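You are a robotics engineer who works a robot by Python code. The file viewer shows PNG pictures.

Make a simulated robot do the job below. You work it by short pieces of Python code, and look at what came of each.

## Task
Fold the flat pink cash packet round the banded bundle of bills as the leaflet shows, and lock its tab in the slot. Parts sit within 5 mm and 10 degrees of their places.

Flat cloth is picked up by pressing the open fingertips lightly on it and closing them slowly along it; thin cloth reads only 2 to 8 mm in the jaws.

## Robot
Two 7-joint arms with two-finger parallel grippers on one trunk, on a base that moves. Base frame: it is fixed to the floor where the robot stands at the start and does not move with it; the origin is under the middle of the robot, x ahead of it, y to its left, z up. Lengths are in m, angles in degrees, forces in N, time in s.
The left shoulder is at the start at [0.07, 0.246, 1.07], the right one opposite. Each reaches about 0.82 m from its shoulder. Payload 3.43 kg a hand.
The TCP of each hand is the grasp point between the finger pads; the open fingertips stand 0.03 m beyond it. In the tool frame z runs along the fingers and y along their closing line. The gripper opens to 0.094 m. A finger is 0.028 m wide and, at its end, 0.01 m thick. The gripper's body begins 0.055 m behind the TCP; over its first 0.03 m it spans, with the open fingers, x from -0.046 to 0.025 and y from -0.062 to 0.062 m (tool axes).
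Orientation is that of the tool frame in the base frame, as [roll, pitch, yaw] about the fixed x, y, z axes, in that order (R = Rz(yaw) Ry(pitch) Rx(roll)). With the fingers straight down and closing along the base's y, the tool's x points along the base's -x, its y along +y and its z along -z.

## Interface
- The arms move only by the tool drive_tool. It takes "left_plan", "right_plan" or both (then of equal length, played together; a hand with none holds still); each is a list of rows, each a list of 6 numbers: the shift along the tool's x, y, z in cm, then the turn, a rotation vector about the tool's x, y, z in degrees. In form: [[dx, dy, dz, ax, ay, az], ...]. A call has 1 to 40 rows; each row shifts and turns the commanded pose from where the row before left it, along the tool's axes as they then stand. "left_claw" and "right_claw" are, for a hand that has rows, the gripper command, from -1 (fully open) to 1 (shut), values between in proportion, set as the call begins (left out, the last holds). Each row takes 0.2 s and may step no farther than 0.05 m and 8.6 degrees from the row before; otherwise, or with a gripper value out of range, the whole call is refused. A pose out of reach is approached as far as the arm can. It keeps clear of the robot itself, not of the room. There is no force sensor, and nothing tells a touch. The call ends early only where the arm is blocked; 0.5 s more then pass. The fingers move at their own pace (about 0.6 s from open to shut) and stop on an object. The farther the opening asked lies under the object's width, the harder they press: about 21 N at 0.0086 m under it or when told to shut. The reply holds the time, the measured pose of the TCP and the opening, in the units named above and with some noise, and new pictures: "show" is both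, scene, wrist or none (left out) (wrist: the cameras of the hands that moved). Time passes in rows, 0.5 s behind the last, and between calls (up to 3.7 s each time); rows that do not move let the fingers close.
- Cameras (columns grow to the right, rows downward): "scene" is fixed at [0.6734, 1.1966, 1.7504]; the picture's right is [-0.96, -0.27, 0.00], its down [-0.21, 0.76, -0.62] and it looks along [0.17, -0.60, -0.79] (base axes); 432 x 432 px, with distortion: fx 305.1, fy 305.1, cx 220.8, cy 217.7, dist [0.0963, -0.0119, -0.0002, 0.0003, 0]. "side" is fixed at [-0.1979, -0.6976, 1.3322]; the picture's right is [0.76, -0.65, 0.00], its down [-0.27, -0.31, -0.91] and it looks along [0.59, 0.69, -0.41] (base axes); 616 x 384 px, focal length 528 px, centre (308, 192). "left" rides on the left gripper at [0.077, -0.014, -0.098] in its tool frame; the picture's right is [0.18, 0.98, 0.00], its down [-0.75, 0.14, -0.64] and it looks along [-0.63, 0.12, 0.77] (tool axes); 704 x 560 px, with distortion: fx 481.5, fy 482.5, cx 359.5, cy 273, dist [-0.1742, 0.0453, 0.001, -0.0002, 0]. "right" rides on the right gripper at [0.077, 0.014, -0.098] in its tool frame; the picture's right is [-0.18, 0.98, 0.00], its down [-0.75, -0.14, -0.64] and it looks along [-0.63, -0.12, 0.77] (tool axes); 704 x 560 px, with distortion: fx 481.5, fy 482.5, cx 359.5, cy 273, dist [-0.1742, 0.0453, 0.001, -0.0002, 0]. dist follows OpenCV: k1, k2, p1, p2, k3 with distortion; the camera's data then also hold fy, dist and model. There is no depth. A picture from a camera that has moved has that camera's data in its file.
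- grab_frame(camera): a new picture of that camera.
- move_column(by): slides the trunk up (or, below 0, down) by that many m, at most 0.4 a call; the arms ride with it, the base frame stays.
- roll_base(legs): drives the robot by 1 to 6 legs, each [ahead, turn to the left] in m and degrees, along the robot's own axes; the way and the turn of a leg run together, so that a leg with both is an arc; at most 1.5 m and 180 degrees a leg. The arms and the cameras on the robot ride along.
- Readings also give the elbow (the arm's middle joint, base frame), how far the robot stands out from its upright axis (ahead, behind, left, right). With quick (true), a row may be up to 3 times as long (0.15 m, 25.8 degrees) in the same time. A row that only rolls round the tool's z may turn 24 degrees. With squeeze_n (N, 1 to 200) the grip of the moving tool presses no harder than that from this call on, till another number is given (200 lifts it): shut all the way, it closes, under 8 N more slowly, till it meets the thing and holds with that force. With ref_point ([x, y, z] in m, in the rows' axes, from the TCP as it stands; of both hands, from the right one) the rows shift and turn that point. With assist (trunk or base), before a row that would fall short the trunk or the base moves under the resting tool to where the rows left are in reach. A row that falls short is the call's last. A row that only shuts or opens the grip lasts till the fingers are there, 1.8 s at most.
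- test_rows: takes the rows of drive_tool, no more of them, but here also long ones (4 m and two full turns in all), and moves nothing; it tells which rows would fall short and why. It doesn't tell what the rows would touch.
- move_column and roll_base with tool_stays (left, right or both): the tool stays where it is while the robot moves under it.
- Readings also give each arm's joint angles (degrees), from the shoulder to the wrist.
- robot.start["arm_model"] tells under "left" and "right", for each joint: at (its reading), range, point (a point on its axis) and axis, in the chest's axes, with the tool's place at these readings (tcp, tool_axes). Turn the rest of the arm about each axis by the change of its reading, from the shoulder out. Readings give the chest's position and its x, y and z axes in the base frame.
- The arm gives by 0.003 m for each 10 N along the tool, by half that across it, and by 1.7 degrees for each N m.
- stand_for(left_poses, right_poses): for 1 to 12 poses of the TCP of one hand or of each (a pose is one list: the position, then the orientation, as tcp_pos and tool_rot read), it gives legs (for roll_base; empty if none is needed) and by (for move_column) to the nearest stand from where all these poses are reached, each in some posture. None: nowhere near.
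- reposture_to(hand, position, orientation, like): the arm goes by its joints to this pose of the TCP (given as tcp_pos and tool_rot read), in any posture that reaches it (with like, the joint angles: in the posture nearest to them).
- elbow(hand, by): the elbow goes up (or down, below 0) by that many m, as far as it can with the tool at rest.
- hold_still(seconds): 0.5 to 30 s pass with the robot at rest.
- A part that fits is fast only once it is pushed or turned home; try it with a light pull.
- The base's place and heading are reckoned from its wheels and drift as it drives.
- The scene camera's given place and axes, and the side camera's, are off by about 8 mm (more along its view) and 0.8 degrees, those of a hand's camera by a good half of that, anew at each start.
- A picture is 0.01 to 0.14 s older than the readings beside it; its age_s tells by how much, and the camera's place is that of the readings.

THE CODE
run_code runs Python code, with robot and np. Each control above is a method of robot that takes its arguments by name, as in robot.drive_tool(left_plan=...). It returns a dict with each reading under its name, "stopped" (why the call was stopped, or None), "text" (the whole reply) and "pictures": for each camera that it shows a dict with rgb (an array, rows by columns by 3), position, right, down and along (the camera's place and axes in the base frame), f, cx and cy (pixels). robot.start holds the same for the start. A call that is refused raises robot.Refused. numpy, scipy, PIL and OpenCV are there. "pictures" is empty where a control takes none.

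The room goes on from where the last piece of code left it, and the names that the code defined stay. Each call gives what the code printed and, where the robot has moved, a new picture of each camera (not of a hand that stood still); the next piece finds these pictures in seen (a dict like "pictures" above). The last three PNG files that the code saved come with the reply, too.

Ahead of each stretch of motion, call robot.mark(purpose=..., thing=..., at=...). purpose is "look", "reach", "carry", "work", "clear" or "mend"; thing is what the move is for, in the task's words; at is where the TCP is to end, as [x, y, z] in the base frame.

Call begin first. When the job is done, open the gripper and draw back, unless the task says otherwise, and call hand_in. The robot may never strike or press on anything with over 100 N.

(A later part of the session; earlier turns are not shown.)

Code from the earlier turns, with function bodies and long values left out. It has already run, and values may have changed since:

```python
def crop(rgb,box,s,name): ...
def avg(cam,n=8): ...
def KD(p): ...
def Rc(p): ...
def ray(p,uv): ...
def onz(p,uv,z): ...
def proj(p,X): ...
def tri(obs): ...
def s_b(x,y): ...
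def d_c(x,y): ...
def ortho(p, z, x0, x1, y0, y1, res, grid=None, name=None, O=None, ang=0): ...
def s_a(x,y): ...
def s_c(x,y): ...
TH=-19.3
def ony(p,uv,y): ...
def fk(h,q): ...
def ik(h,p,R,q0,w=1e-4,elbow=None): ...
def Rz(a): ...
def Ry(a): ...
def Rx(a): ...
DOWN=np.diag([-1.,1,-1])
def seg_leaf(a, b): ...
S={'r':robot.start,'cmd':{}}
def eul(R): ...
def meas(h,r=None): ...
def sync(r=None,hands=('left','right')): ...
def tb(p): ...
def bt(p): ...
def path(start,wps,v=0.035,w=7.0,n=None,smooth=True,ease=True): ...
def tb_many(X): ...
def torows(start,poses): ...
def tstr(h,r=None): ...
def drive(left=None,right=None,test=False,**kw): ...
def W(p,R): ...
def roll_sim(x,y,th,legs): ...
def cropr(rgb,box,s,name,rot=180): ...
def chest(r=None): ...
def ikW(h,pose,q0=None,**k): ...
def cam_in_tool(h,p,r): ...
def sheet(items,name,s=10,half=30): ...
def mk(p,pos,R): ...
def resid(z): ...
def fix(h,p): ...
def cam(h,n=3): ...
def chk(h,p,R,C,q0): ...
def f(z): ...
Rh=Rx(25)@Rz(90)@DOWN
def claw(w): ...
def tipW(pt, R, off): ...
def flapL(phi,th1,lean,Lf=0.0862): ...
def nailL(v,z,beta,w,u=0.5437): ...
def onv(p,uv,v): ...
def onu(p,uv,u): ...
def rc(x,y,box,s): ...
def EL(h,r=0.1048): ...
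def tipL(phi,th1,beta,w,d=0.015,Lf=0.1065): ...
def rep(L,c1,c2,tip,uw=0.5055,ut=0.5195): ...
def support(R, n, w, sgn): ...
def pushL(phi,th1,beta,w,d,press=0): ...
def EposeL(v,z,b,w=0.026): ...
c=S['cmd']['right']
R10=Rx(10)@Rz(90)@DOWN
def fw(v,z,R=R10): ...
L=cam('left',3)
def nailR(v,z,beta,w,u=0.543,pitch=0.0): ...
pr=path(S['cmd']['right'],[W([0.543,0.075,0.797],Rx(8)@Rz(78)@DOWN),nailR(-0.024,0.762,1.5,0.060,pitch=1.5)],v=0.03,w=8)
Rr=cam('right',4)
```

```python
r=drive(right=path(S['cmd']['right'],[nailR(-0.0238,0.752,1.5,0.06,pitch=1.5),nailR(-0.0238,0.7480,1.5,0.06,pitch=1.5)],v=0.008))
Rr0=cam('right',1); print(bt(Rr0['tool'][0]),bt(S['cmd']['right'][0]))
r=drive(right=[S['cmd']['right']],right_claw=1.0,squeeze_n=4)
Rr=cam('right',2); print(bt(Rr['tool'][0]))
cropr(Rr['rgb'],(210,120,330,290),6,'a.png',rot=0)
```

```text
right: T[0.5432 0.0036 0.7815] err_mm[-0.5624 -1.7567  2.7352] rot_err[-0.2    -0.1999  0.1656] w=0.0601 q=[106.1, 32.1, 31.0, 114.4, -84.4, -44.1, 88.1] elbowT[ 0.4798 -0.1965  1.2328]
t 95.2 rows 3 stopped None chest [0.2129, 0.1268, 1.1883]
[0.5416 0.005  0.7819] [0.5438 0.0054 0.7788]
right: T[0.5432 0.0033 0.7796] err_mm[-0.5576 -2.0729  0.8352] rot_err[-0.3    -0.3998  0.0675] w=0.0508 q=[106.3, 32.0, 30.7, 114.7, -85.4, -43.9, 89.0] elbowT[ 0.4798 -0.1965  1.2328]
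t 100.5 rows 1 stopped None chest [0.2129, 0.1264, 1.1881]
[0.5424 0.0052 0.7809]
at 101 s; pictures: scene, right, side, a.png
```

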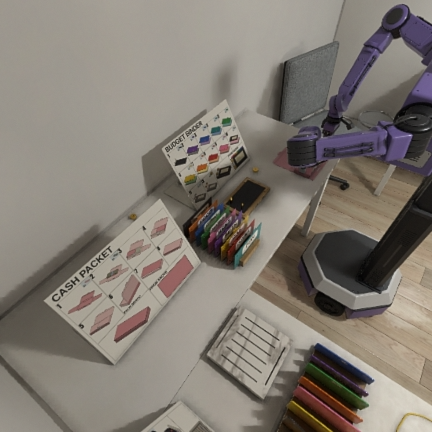

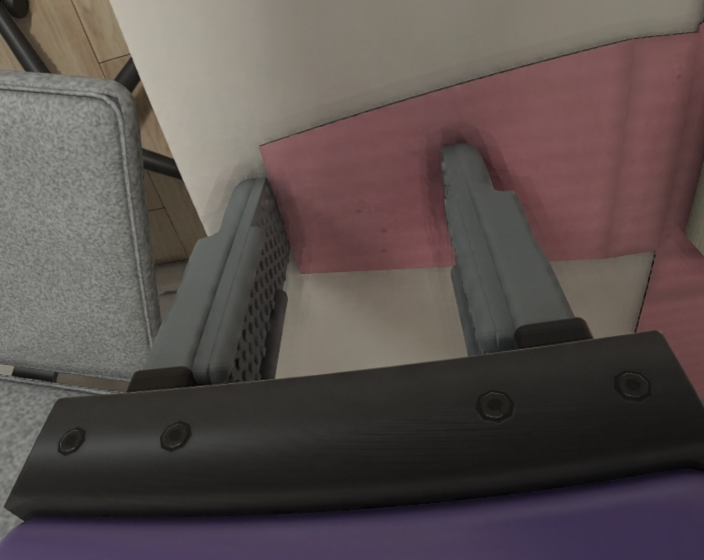

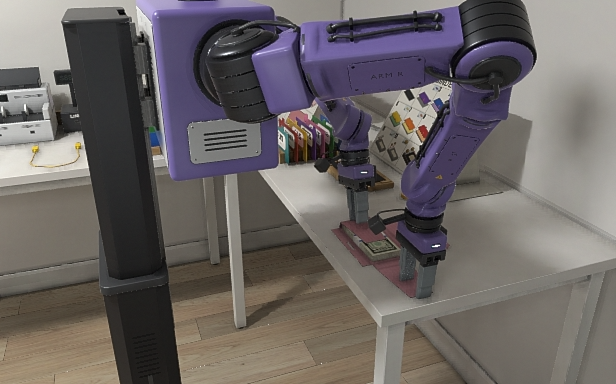

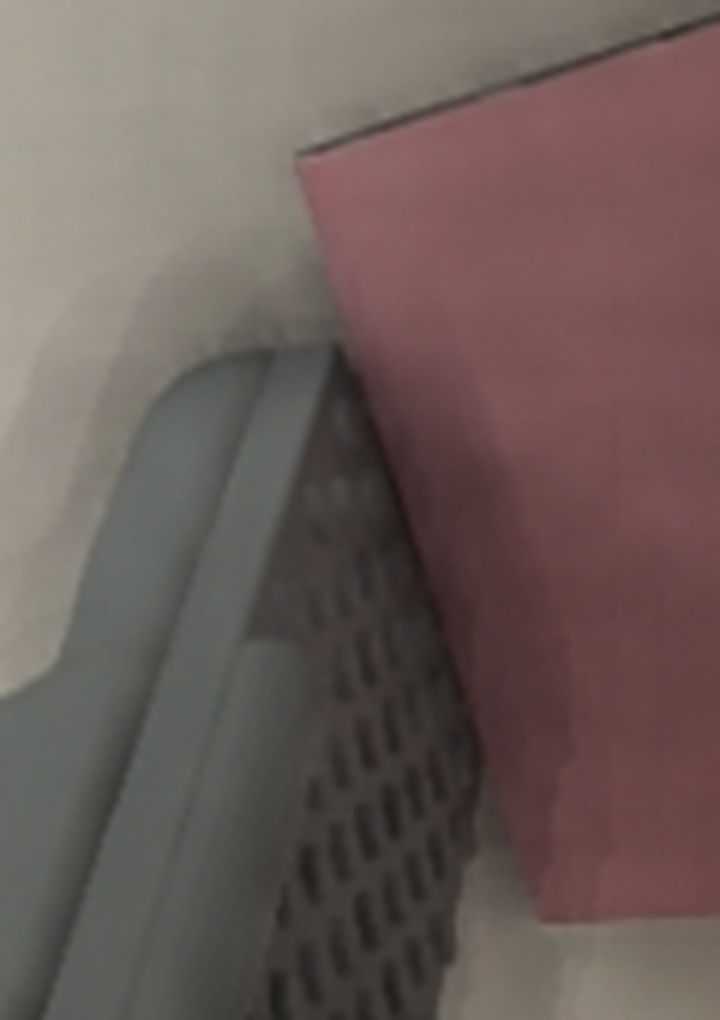

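```python
robot.mark(purpose='work',thing='right flap of the cash packet',at=[float(x) for x in tb([0.543,0.17,0.805])])
def ER(h,r=0.1062): return 0.087-np.sqrt(r**2-max(h,0)**2)
steps=[(7,0.0008,1.5),(14,0.0045,1.2),(21,0.0095,0.8),(27,0.014,0.4),(30,0.017,0)]
r=drive(right=[nailR(ER(h),0.75+h,b,0.0508,pitch=p) for b,h,p in steps],squeeze_n=2)
Rr=cam('right',1); print(bt(Rr['tool'][0]))
cropr(Rr['rgb'],(210,90,430,310),4,'a.png',rot=0)
```

```text
right: T[ 0.5421 -0.0128  0.8057] err_mm[-0.921  -1.9183  0.0192] rot_err[ 0.  -0.4 -0. ] w=0.0334 q=[99.2, 61.7, 38.9, 115.2, -64.4, -32.2, 38.2] elbowT[ 0.3858 -0.3028  1.1933]
t 103.5 rows 5 stopped None chest [0.2124, 0.1261, 1.1907]
[ 0.541  -0.0118  0.8056]
at 104 s; pictures: scene, right, side, a.png
```

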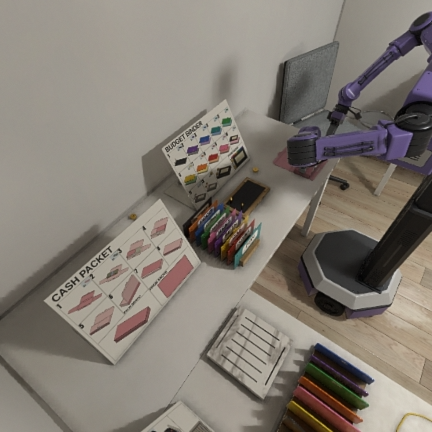

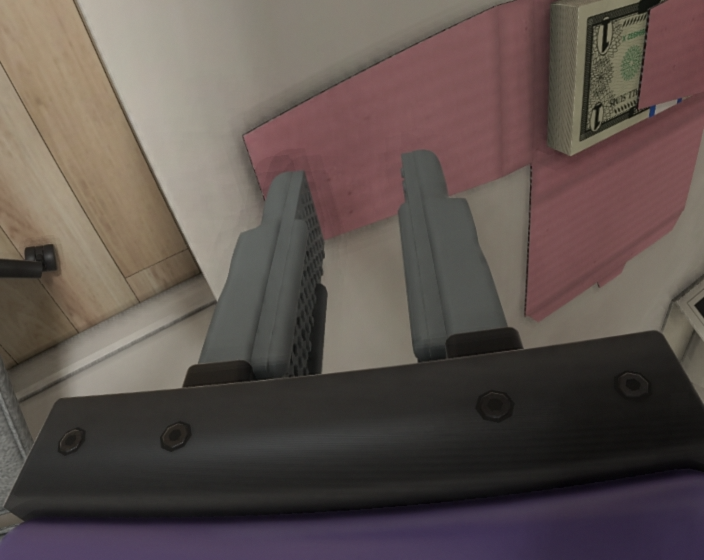

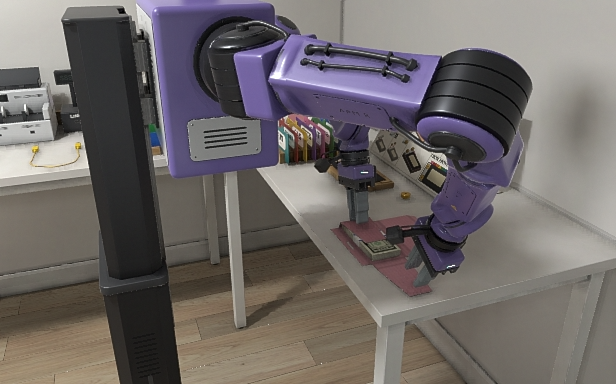

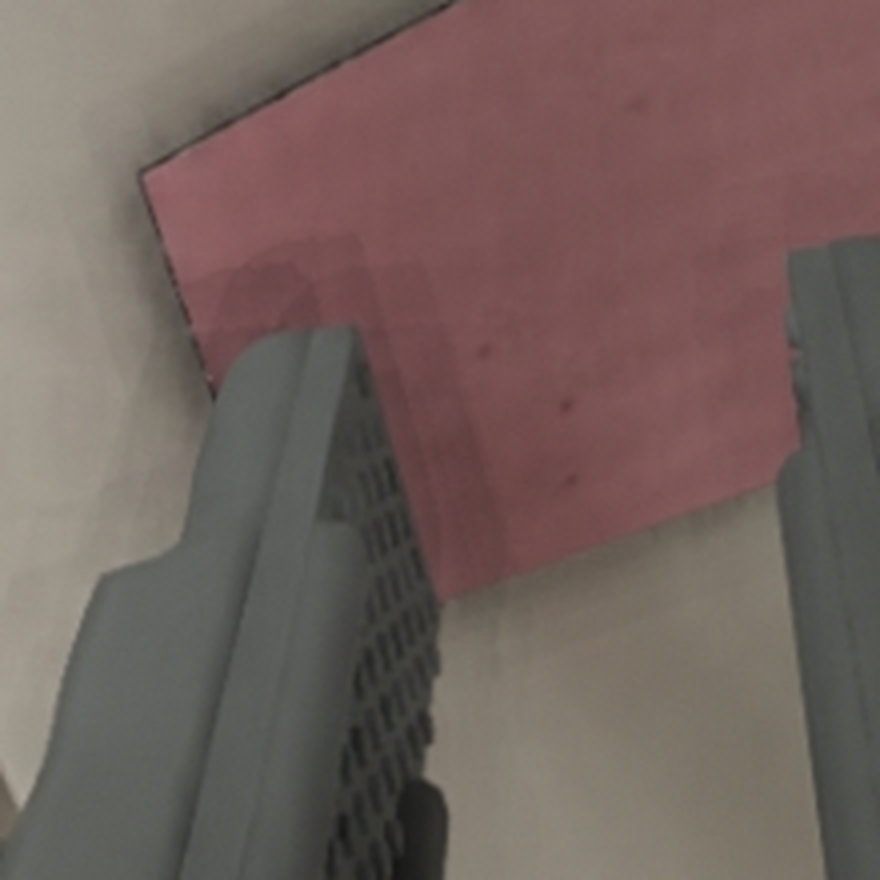

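```python
Rr=cam('right',4); print(bt(Rr['tool'][0]),bt(Rr['position']))
ortho(Rr,0.749,0.48,0.61,-0.06,0.13,0.00016,0.01,'c.png',ang=TH)
```

```text
[ 0.5426 -0.0115  0.8061] [ 0.4666 -0.0469  0.8961]
at 105 s; pictures: c.png
```

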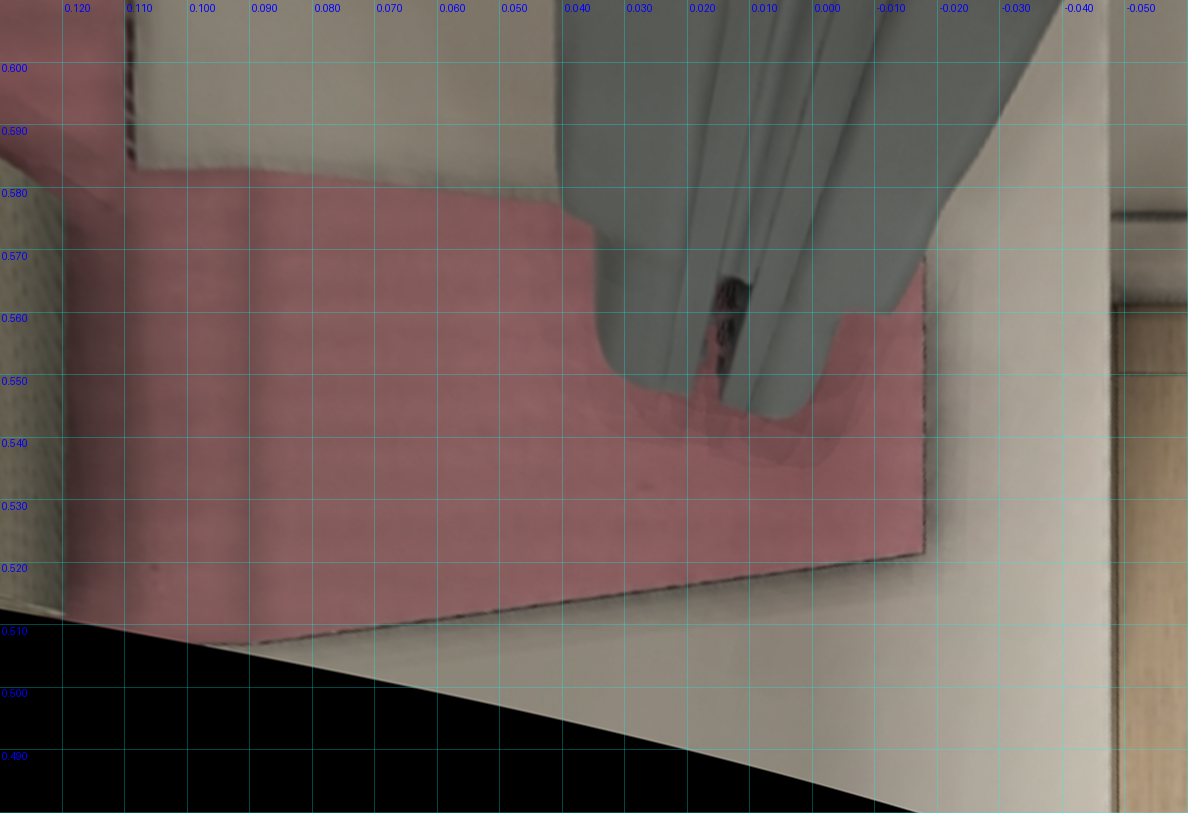

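```python
robot.mark(purpose='mend',thing='right flap of the cash packet',at=[float(x) for x in nailR(-0.0235,0.7495,2.6,0.052)[0]])
pr=path(S['cmd']['right'],[nailR(-0.026,0.764,13,0.052),nailR(-0.024,0.756,4,0.052),nailR(-0.0235,0.7493,2.6,0.052)],v=0.006,w=6,smooth=False)
r=drive(right=pr,right_claw=claw(0.052),squeeze_n=200)
r=drive(right=[S['cmd']['right']],right_claw=1.0,squeeze_n=2.5)
Rr=cam('right',1); print(bt(Rr['tool'][0]),bt(S['cmd']['right'][0]))
cropr(Rr['rgb'],(220,120,340,290),6,'a.png',rot=0)
```

```text
right: T[ 0.5429 -0.0001  0.7816] err_mm[-0.0691 -1.169   1.1514] rot_err[ 0.0997 -0.2002 -0.1998] w=0.0522 q=[106.3, 34.1, 30.3, 115.6, -88.8, -42.3, 89.5] elbowT[ 0.4744 -0.2064  1.2366]
t 107.1 rows 8 stopped None chest [0.2135, 0.1265, 1.1897]
right: T[ 0.5427 -0.0015  0.7825] err_mm[-0.3001 -2.6273  2.0514] rot_err[-0.3999  0.1003 -0.0997] w=0.0384 q=[106.4, 33.5, 30.1, 115.4, -88.3, -42.6, 89.6] elbowT[ 0.4768 -0.2059  1.233 ]
t 112.3 rows 1 stopped None chest [0.2132, 0.1262, 1.1896]
[0.5418 0.0005 0.7822] [0.543  0.0011 0.7804]
at 113 s; pictures: scene, right, side, a.png
```

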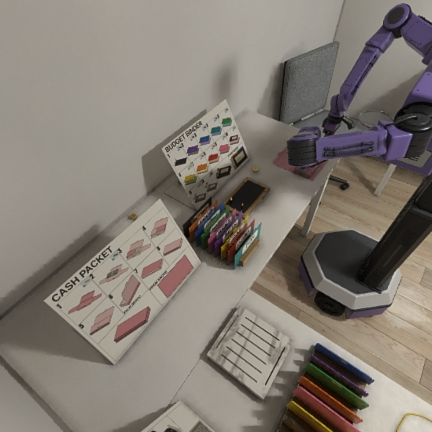

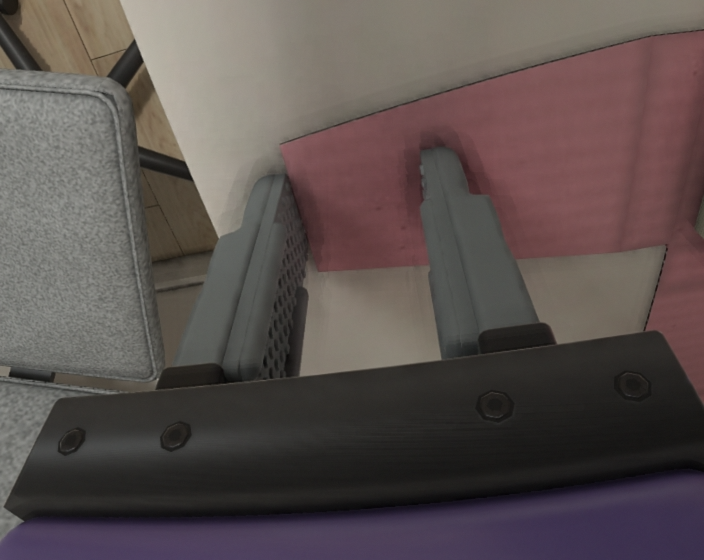

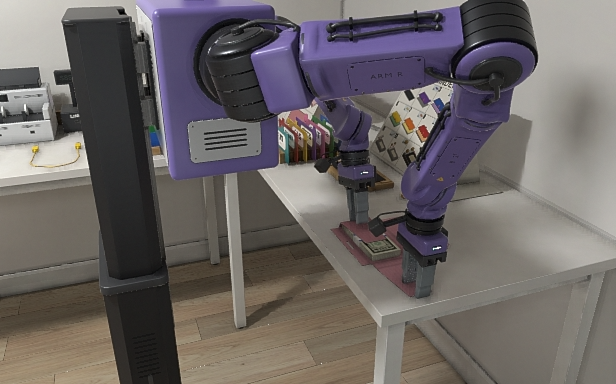

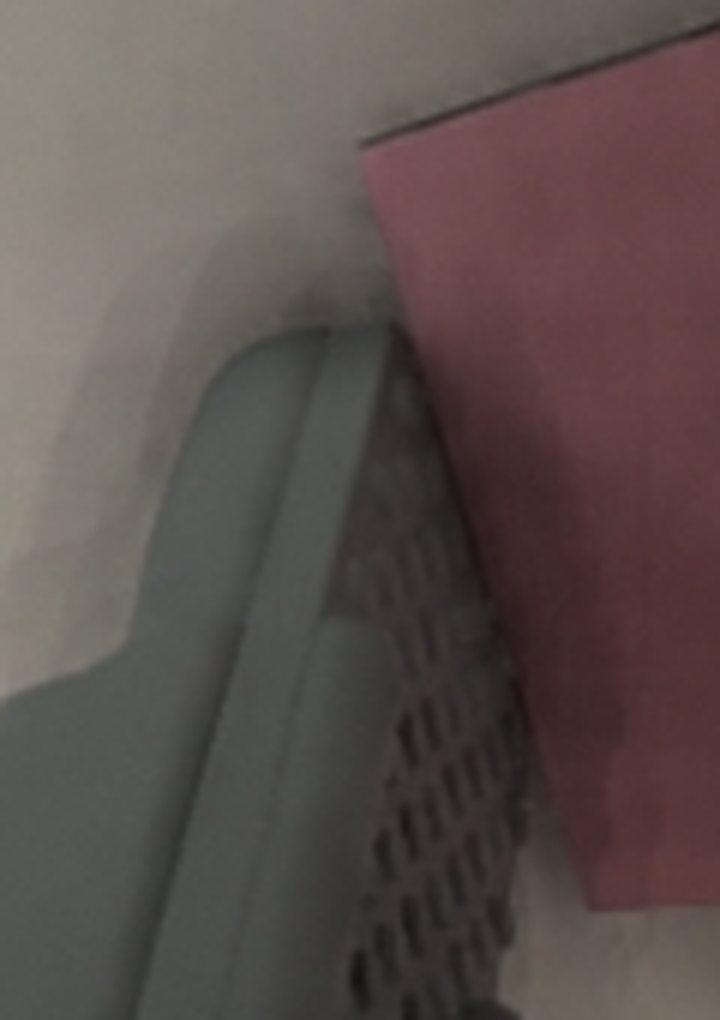

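```python
robot.mark(purpose='work',thing='right flap of the cash packet',at=[float(x) for x in tb([0.543,0.17,0.805])])
def ER(h,r=0.1052): return 0.0885-np.sqrt(r**2-max(h,0)**2)
steps=[(6,0.0003),(10,0.0014),(14.5,0.003),(19,0.0052),(23,0.008),(27,0.011),(30.5,0.015),(32,0.018)]
r=drive(right=[nailR(ER(h),0.75+h,b,0.0384) for b,h in steps],squeeze_n=2)
Rr=cam('right',1); print(bt(Rr['tool'][0]))
cropr(Rr['rgb'],(210,90,430,310),4,'a.png',rot=0)
```

```text
right: T[ 0.5414 -0.0177  0.8037] err_mm[-1.6375 -2.901   0.0841] rot_err[-0.0003 -0.2    -0.2   ] w=0.0184 q=[98.6, 63.5, 39.3, 114.9, -60.0, -32.3, 32.9] elbowT[ 0.3781 -0.3056  1.1895]
t 115.4 rows 8 stopped None chest [0.2141, 0.1261, 1.1878]
[ 0.5408 -0.0152  0.8043]
at 116 s; pictures: scene, right, side, a.png
```

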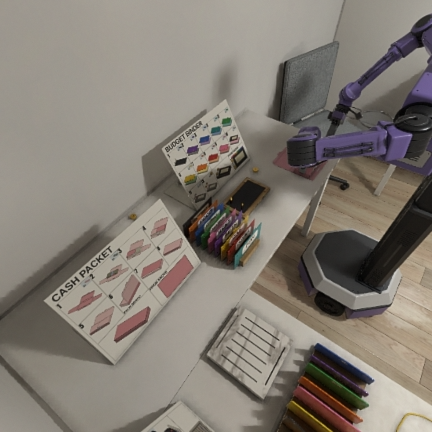

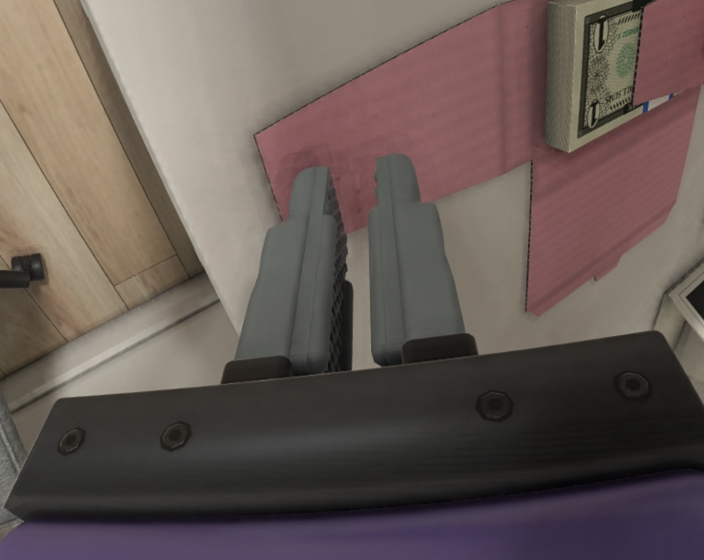

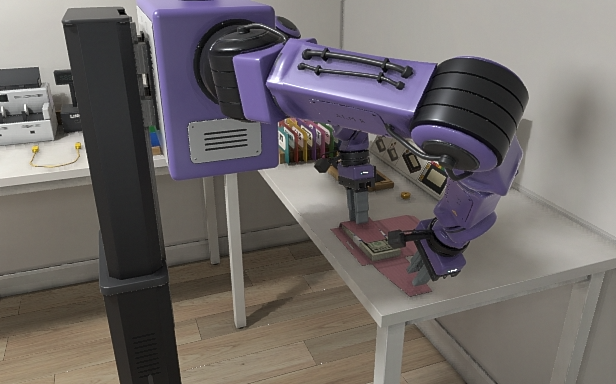

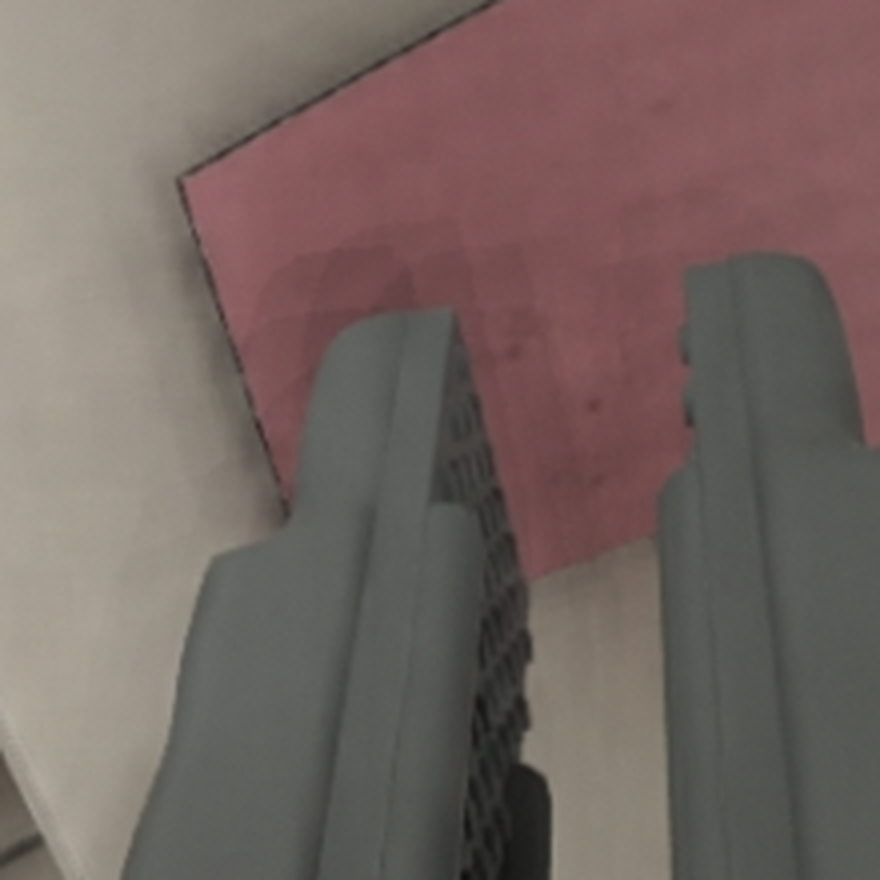

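```python
robot.mark(purpose='mend',thing='cash packet',at=[float(x) for x in EposeL(0.24,0.759,22,0.034)[0]])
pl=path(S['cmd']['left'],[EposeL(0.271,0.7745,14.5),EposeL(0.292,0.773,19,0.034),EposeL(0.292,0.7595,22,0.034)],v=0.009,w=4,smooth=False,n=9)
pr=path(S['cmd']['right'],[nailR(-0.06,0.768,33,0.044),nailR(-0.078,0.741,35,0.044)],n=9)
r=drive(left=pl,right=pr,left_claw=claw(0.034),right_claw=claw(0.044),squeeze_n=200)
L=cam('left',4); Rr=cam('right',3); print(bt(L['tool'][0]),bt(S['cmd']['left'][0]))
ortho(L,0.751,0.47,0.62,0.10,0.31,0.00018,0.01,'a.png',ang=TH)
sd=avg('side',4); crop(sd['rgb'],(320,190,460,300),9,'c.png')
cropr(L['rgb'],(60,20,480,280),3.2,'b.png',rot=180)
```

```text
left: T[0.5438 0.287  0.7947] err_mm[ 0.1155 -0.51    1.0162] rot_err[ 0.3  0.  -0. ] w=0.0344 q=[79.4, 47.1, 63.2, 114.2, -91.7, -48.6, 82.0] elbowT[0.4401 0.6294 1.1319]
right: T[ 0.5422 -0.0772  0.7777] err_mm[-0.8013 -0.0502 -0.4932] rot_err[-0.  -0.2 -0. ] w=0.0436 q=[91.4, 70.6, 43.1, 106.4, -43.8, -37.8, 9.9] elbowT[ 0.3446 -0.3211  1.1713]
t 118.6 rows 9 stopped None chest [0.2134, 0.1269, 1.1882]
[0.5442 0.2883 0.7935] [0.5437 0.2875 0.7937]
at 119 s; pictures: scene, right, left, side, a.png, c.png, b.png
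```

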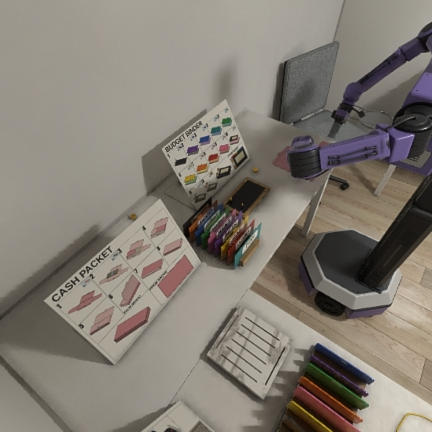

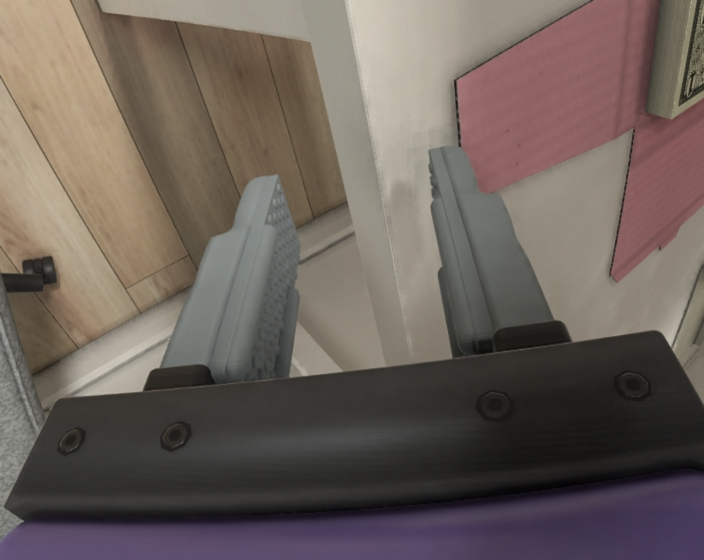

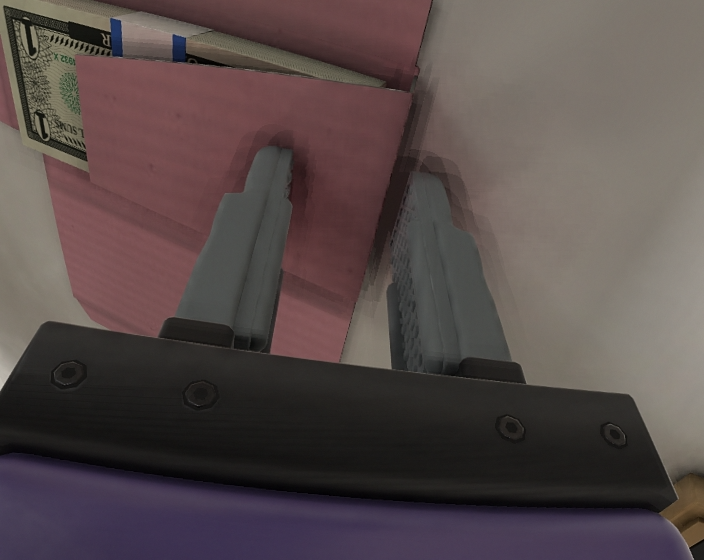

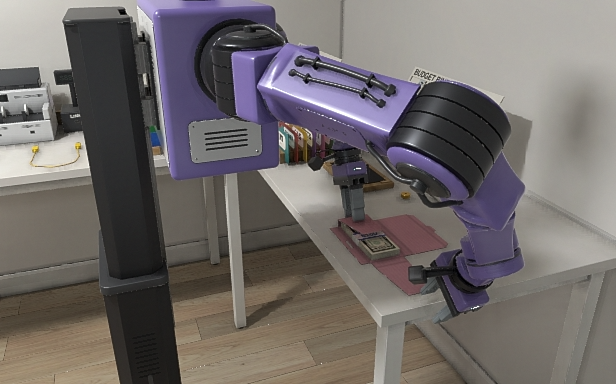

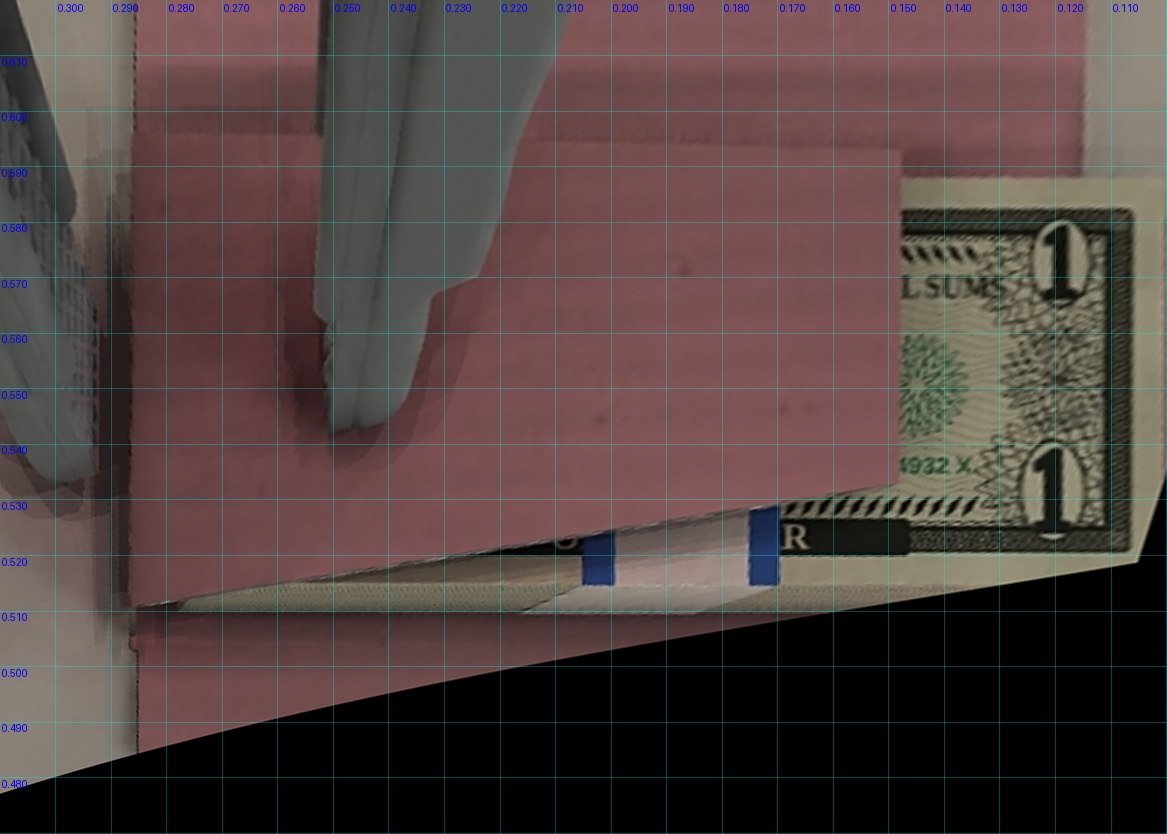

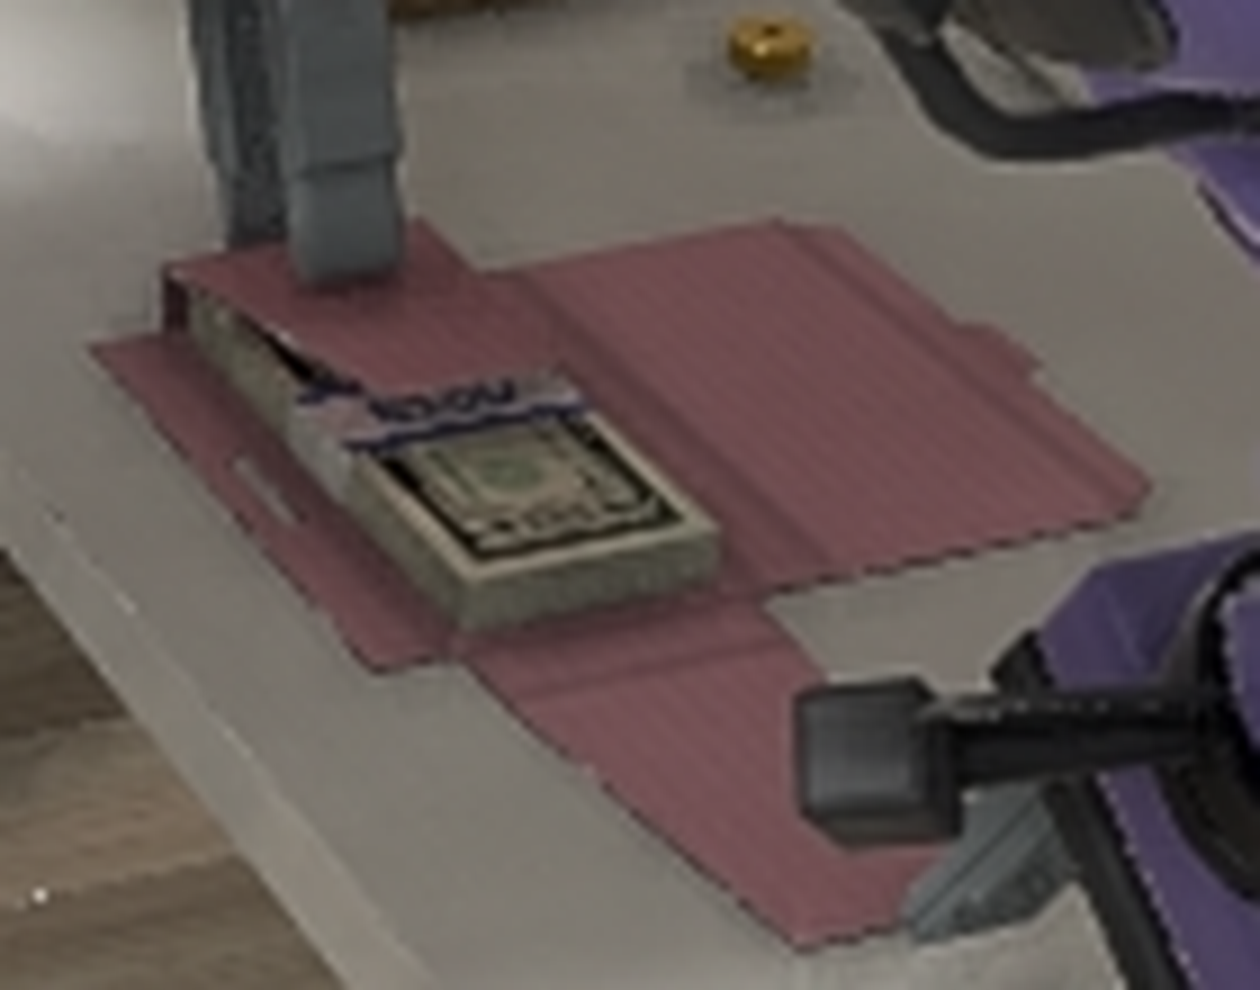

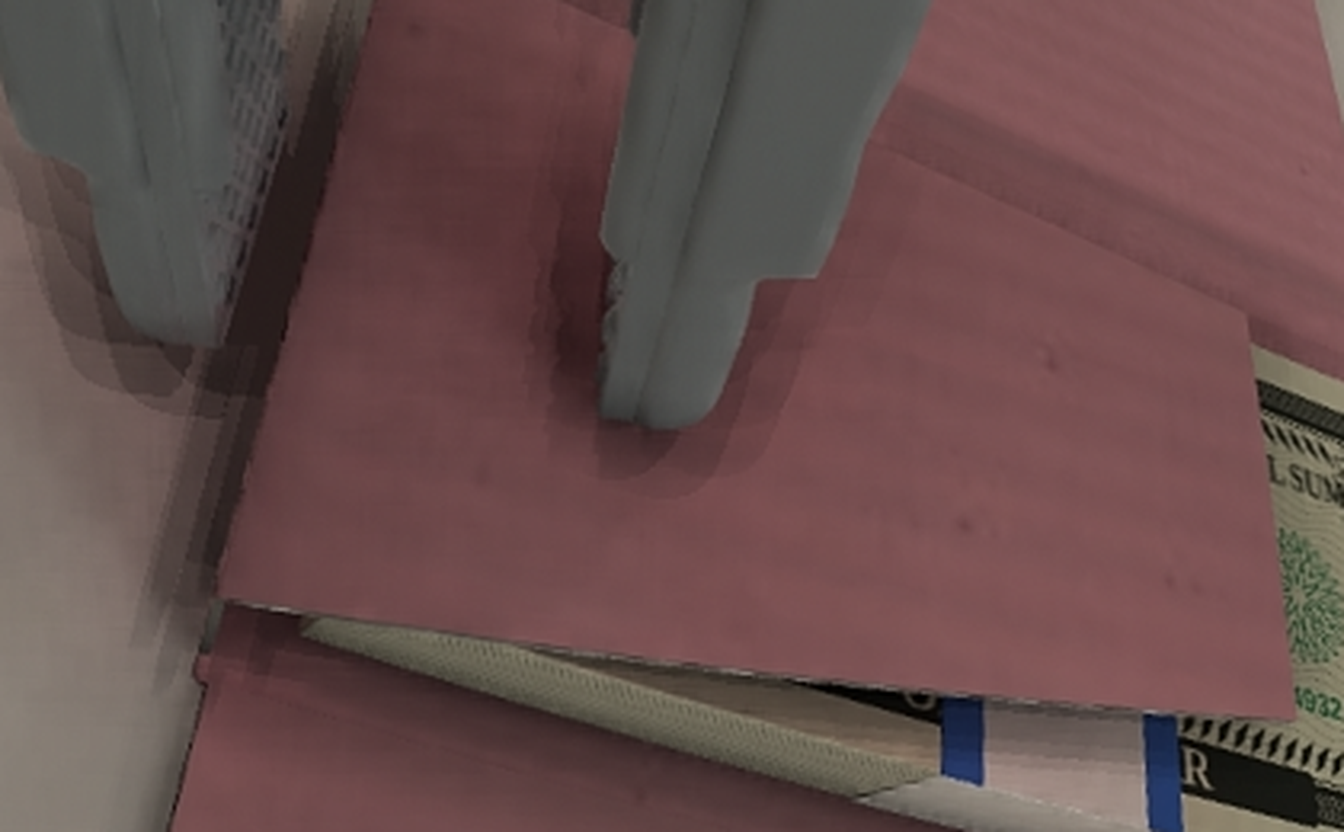

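```python
tp=bt(onz(Rr,[(456,80)],0.7495))[0]; ed=bt(onz(Rr,[(352,60),(390,290)],0.7487)); print('tip',tp,'edge',ed)
dv=(ed[:,1].mean()-0.013)-tp[1]; print(dv)
vend=0.2885+dv
robot.mark(purpose='work',thing='cash packet',at=[float(x) for x in EposeL(vend,0.7595,22,0.034)[0]])
r=drive(left=path(S['cmd']['left'],[EposeL(vend,0.7595,22,0.034)],v=0.007))
L=cam('left',4); Rr=cam('right',3); print(bt(L['tool'][0]),bt(S['cmd']['left'][0]))
ortho(L,0.751,0.47,0.62,0.05,0.26,0.00018,0.01,'a.png',ang=TH)
ortho(Rr,0.7495,0.47,0.62,-0.09,0.12,0.00018,0.01,'b.png',ang=TH)
sd=avg('side',4); crop(sd['rgb'],(330,200,470,310),9,'c.png')
```

```text
tip [ 0.5198 -0.0134  0.7495] edge [[ 0.5025 -0.0499  0.7487]
 [ 0.5866 -0.0519  0.7487]]
-0.0505030964107982
left: T[0.5437 0.233  0.7947] err_mm[-0.0497 -0.4956  1.0162] rot_err[ 0.3  0.  -0. ] w=0.0345 q=[77.6, 37.5, 65.4, 110.6, -94.1, -50.2, 90.6] elbowT[0.4707 0.5896 1.1237]
t 120.8 rows 9 stopped None chest [0.2134, 0.1265, 1.1905]
[0.5439 0.235  0.7928] [0.5437 0.2335 0.7937]
at 121 s; pictures: scene, left, side, a.png, b.png, c.png
```

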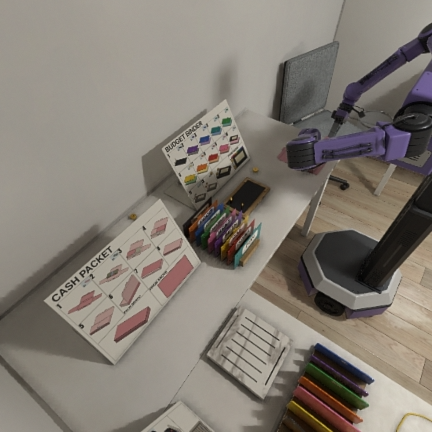

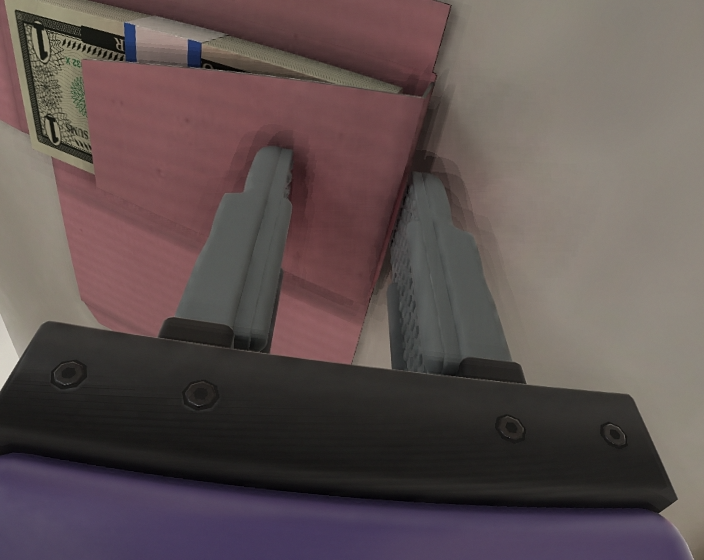

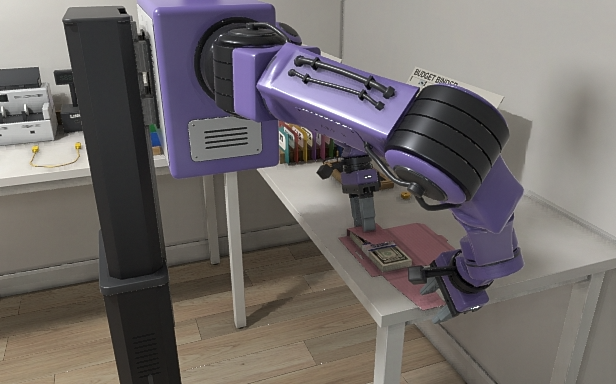

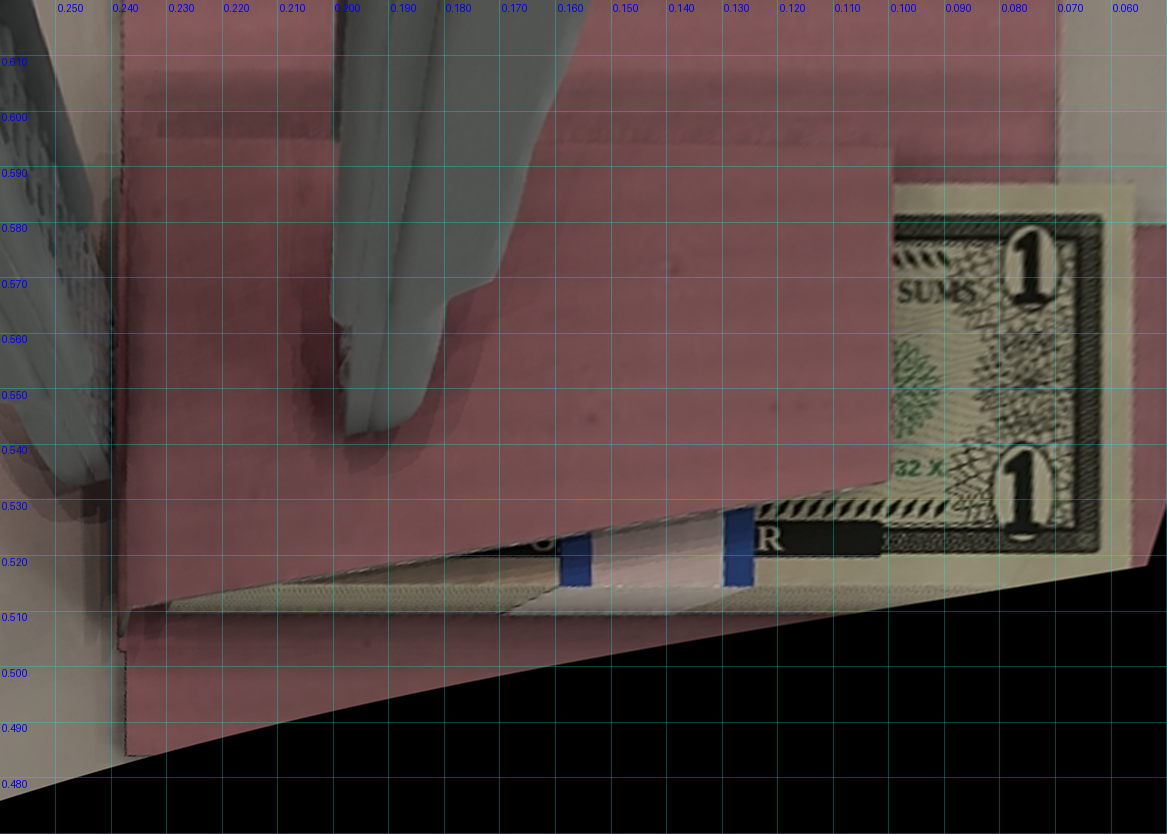

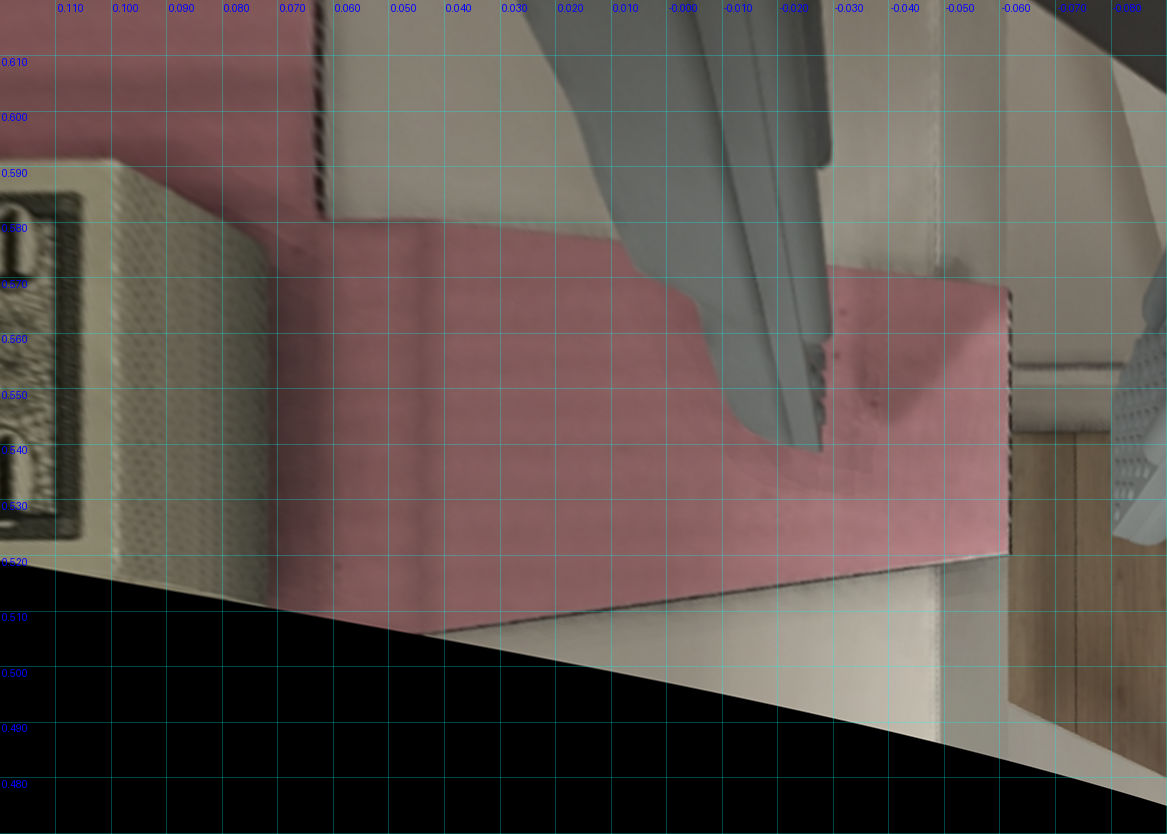

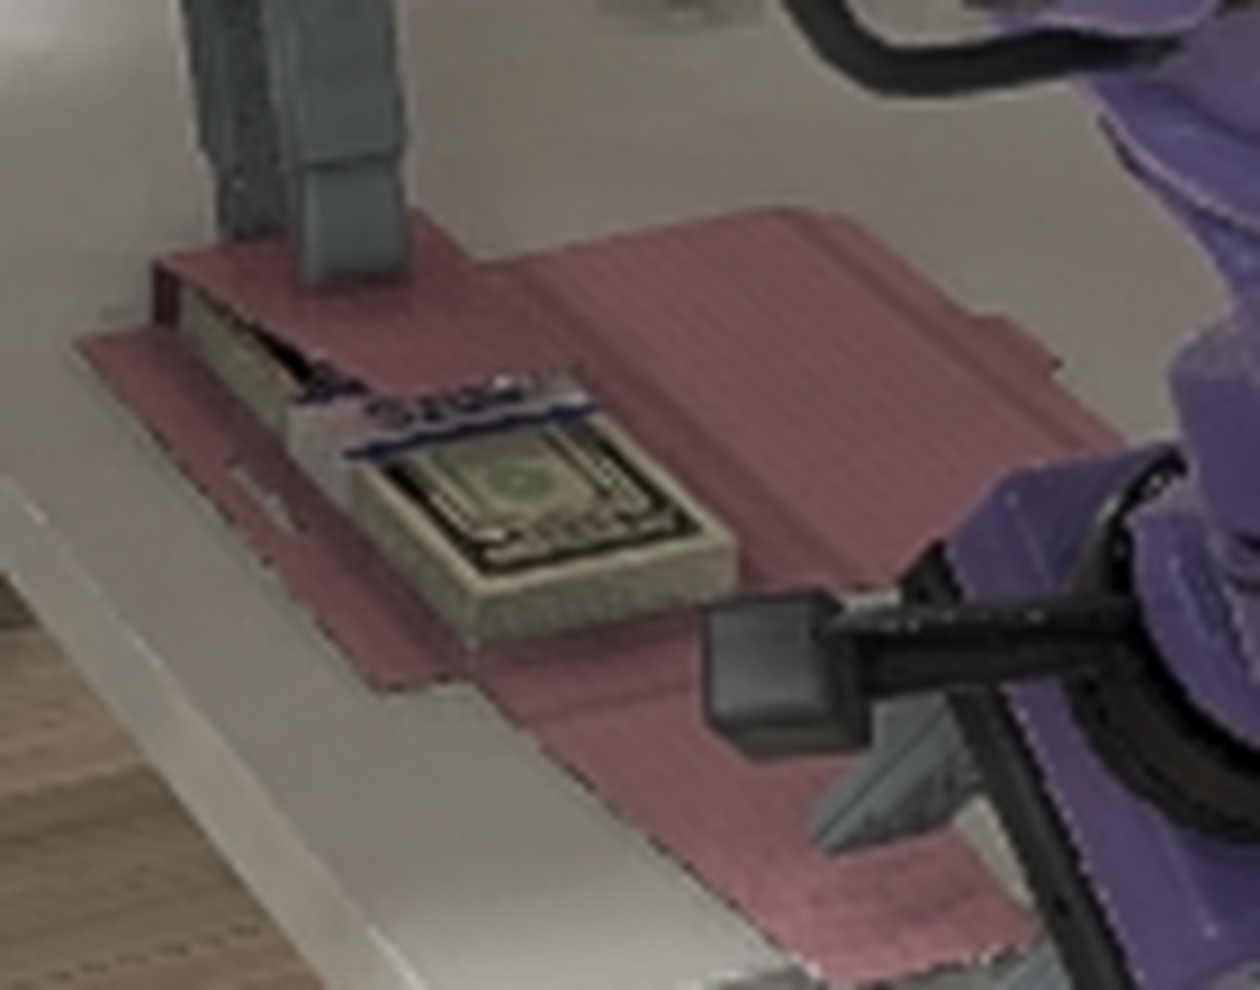

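```python
C1R=0.0650
def tipR(phi,th1,beta,w,d=0.011,Lf=0.1072,dz=0,dv=0):
    v=C1R-0.0188*np.cos(np.radians(th1))-Lf*np.cos(np.radians(phi)); z=0.7503+0.0188*np.sin(np.radians(th1))+Lf*np.sin(np.radians(phi))
    return tipW([0.5432,v+dv,z+dz],Rx(beta)@DOWN,[0,-w/2,0.03-d])
robot.mark(purpose='work',thing='right flap of the cash packet',at=[float(x) for x in tb([0.543,0.148,0.805])])
w=0.028
pl=path(S['cmd']['left'],[EposeL(0.2385,0.7542,19,0.034)],n=3)
pr=[tipR(0,0,35,w,dv=-0.012,dz=0.0),tipR(0,0,35,w,dv=-0.005,dz=-0.001),tipR(0,0,35,w,dv=-0.001,dz=-0.0005)]
pr+=[tipR(ph,ph*0.55,35,w,d=0.011+0.003*min(ph/20,1)) for ph in(1.5,4.5,9,15,22,29,35,39)]
r=drive(left=pl,right=pr,right_claw=claw(w))
Rr=cam('right',2); L=cam('left',2); print(bt(Rr['tool'][0]),bt(S['cmd']['right'][0]))
```

```text
left: T[0.5441 0.2303 0.7923] err_mm[ 0.3708 -1.9294  4.1998] rot_err[-0.2999 -0.1003  0.0997] w=0.0347 q=[78.3, 35.3, 64.6, 109.7, -94.2, -52.4, 93.3] elbowT[0.4733 0.5829 1.1271]
right: T[ 0.5425 -0.0356  0.8443] err_mm[-0.7442 -2.0949 -1.4746] rot_err[-0.2    -0.2    -0.0003] w=0.0279 q=[103.0, 72.9, 41.5, 117.7, -53.8, -42.1, 29.6] elbowT[ 0.3395 -0.3289  1.1923]
t 123.4 rows 11 stopped None chest [0.2131, 0.1264, 1.1905]
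[ 0.5434 -0.034   0.8457] [ 0.5432 -0.0335  0.8458]
at 123 s; pictures: scene, right, left, side
```

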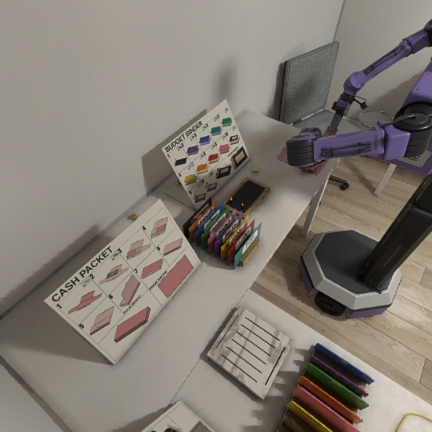

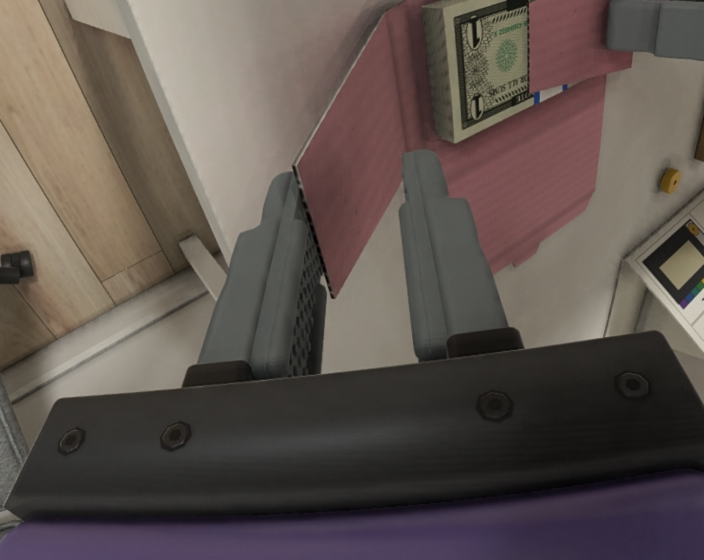

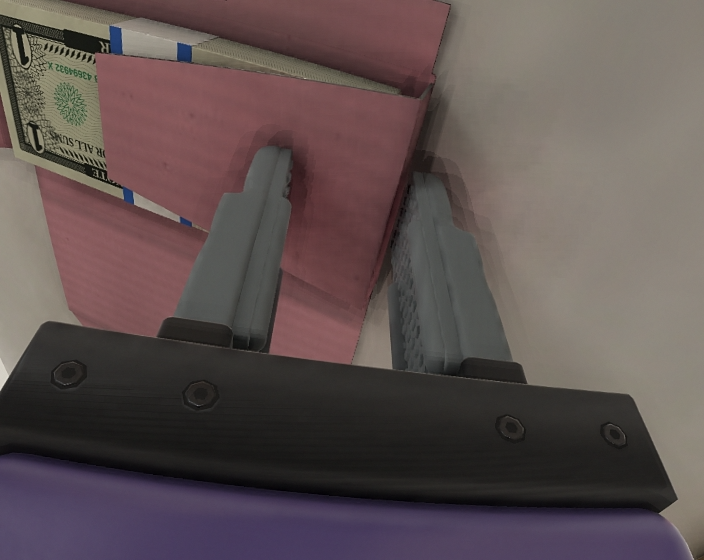

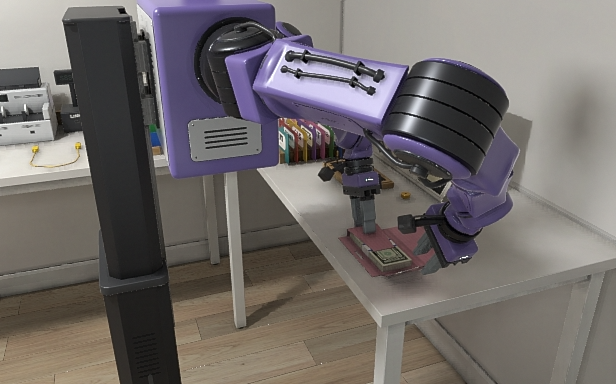

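```python
Rr=cam('right',4); pt,Rt=Rr['tool']
cropr(Rr['rgb'],(280,0,480,200),6,'a.png',rot=0)
T=onu(Rr,[(294.5,166.5)],0.5195)[0]; T2=onu(Rr,[(333.5,297)],0.567)[0]; print(T,T2,Rt.T@(tb(T)-pt))
print('c2',onu(Rr,[(387,12)],0.505),'c1',onu(Rr,[(405,2)],0.505))
```

```text
[ 0.5195 -0.0374  0.8297] [ 0.567  -0.0361  0.8269] [ 0.024  -0.0119  0.0111]
c2 [[0.505  0.0387 0.7714]] c1 [[0.505  0.0537 0.764 ]]
at 123 s; pictures: a.png
```

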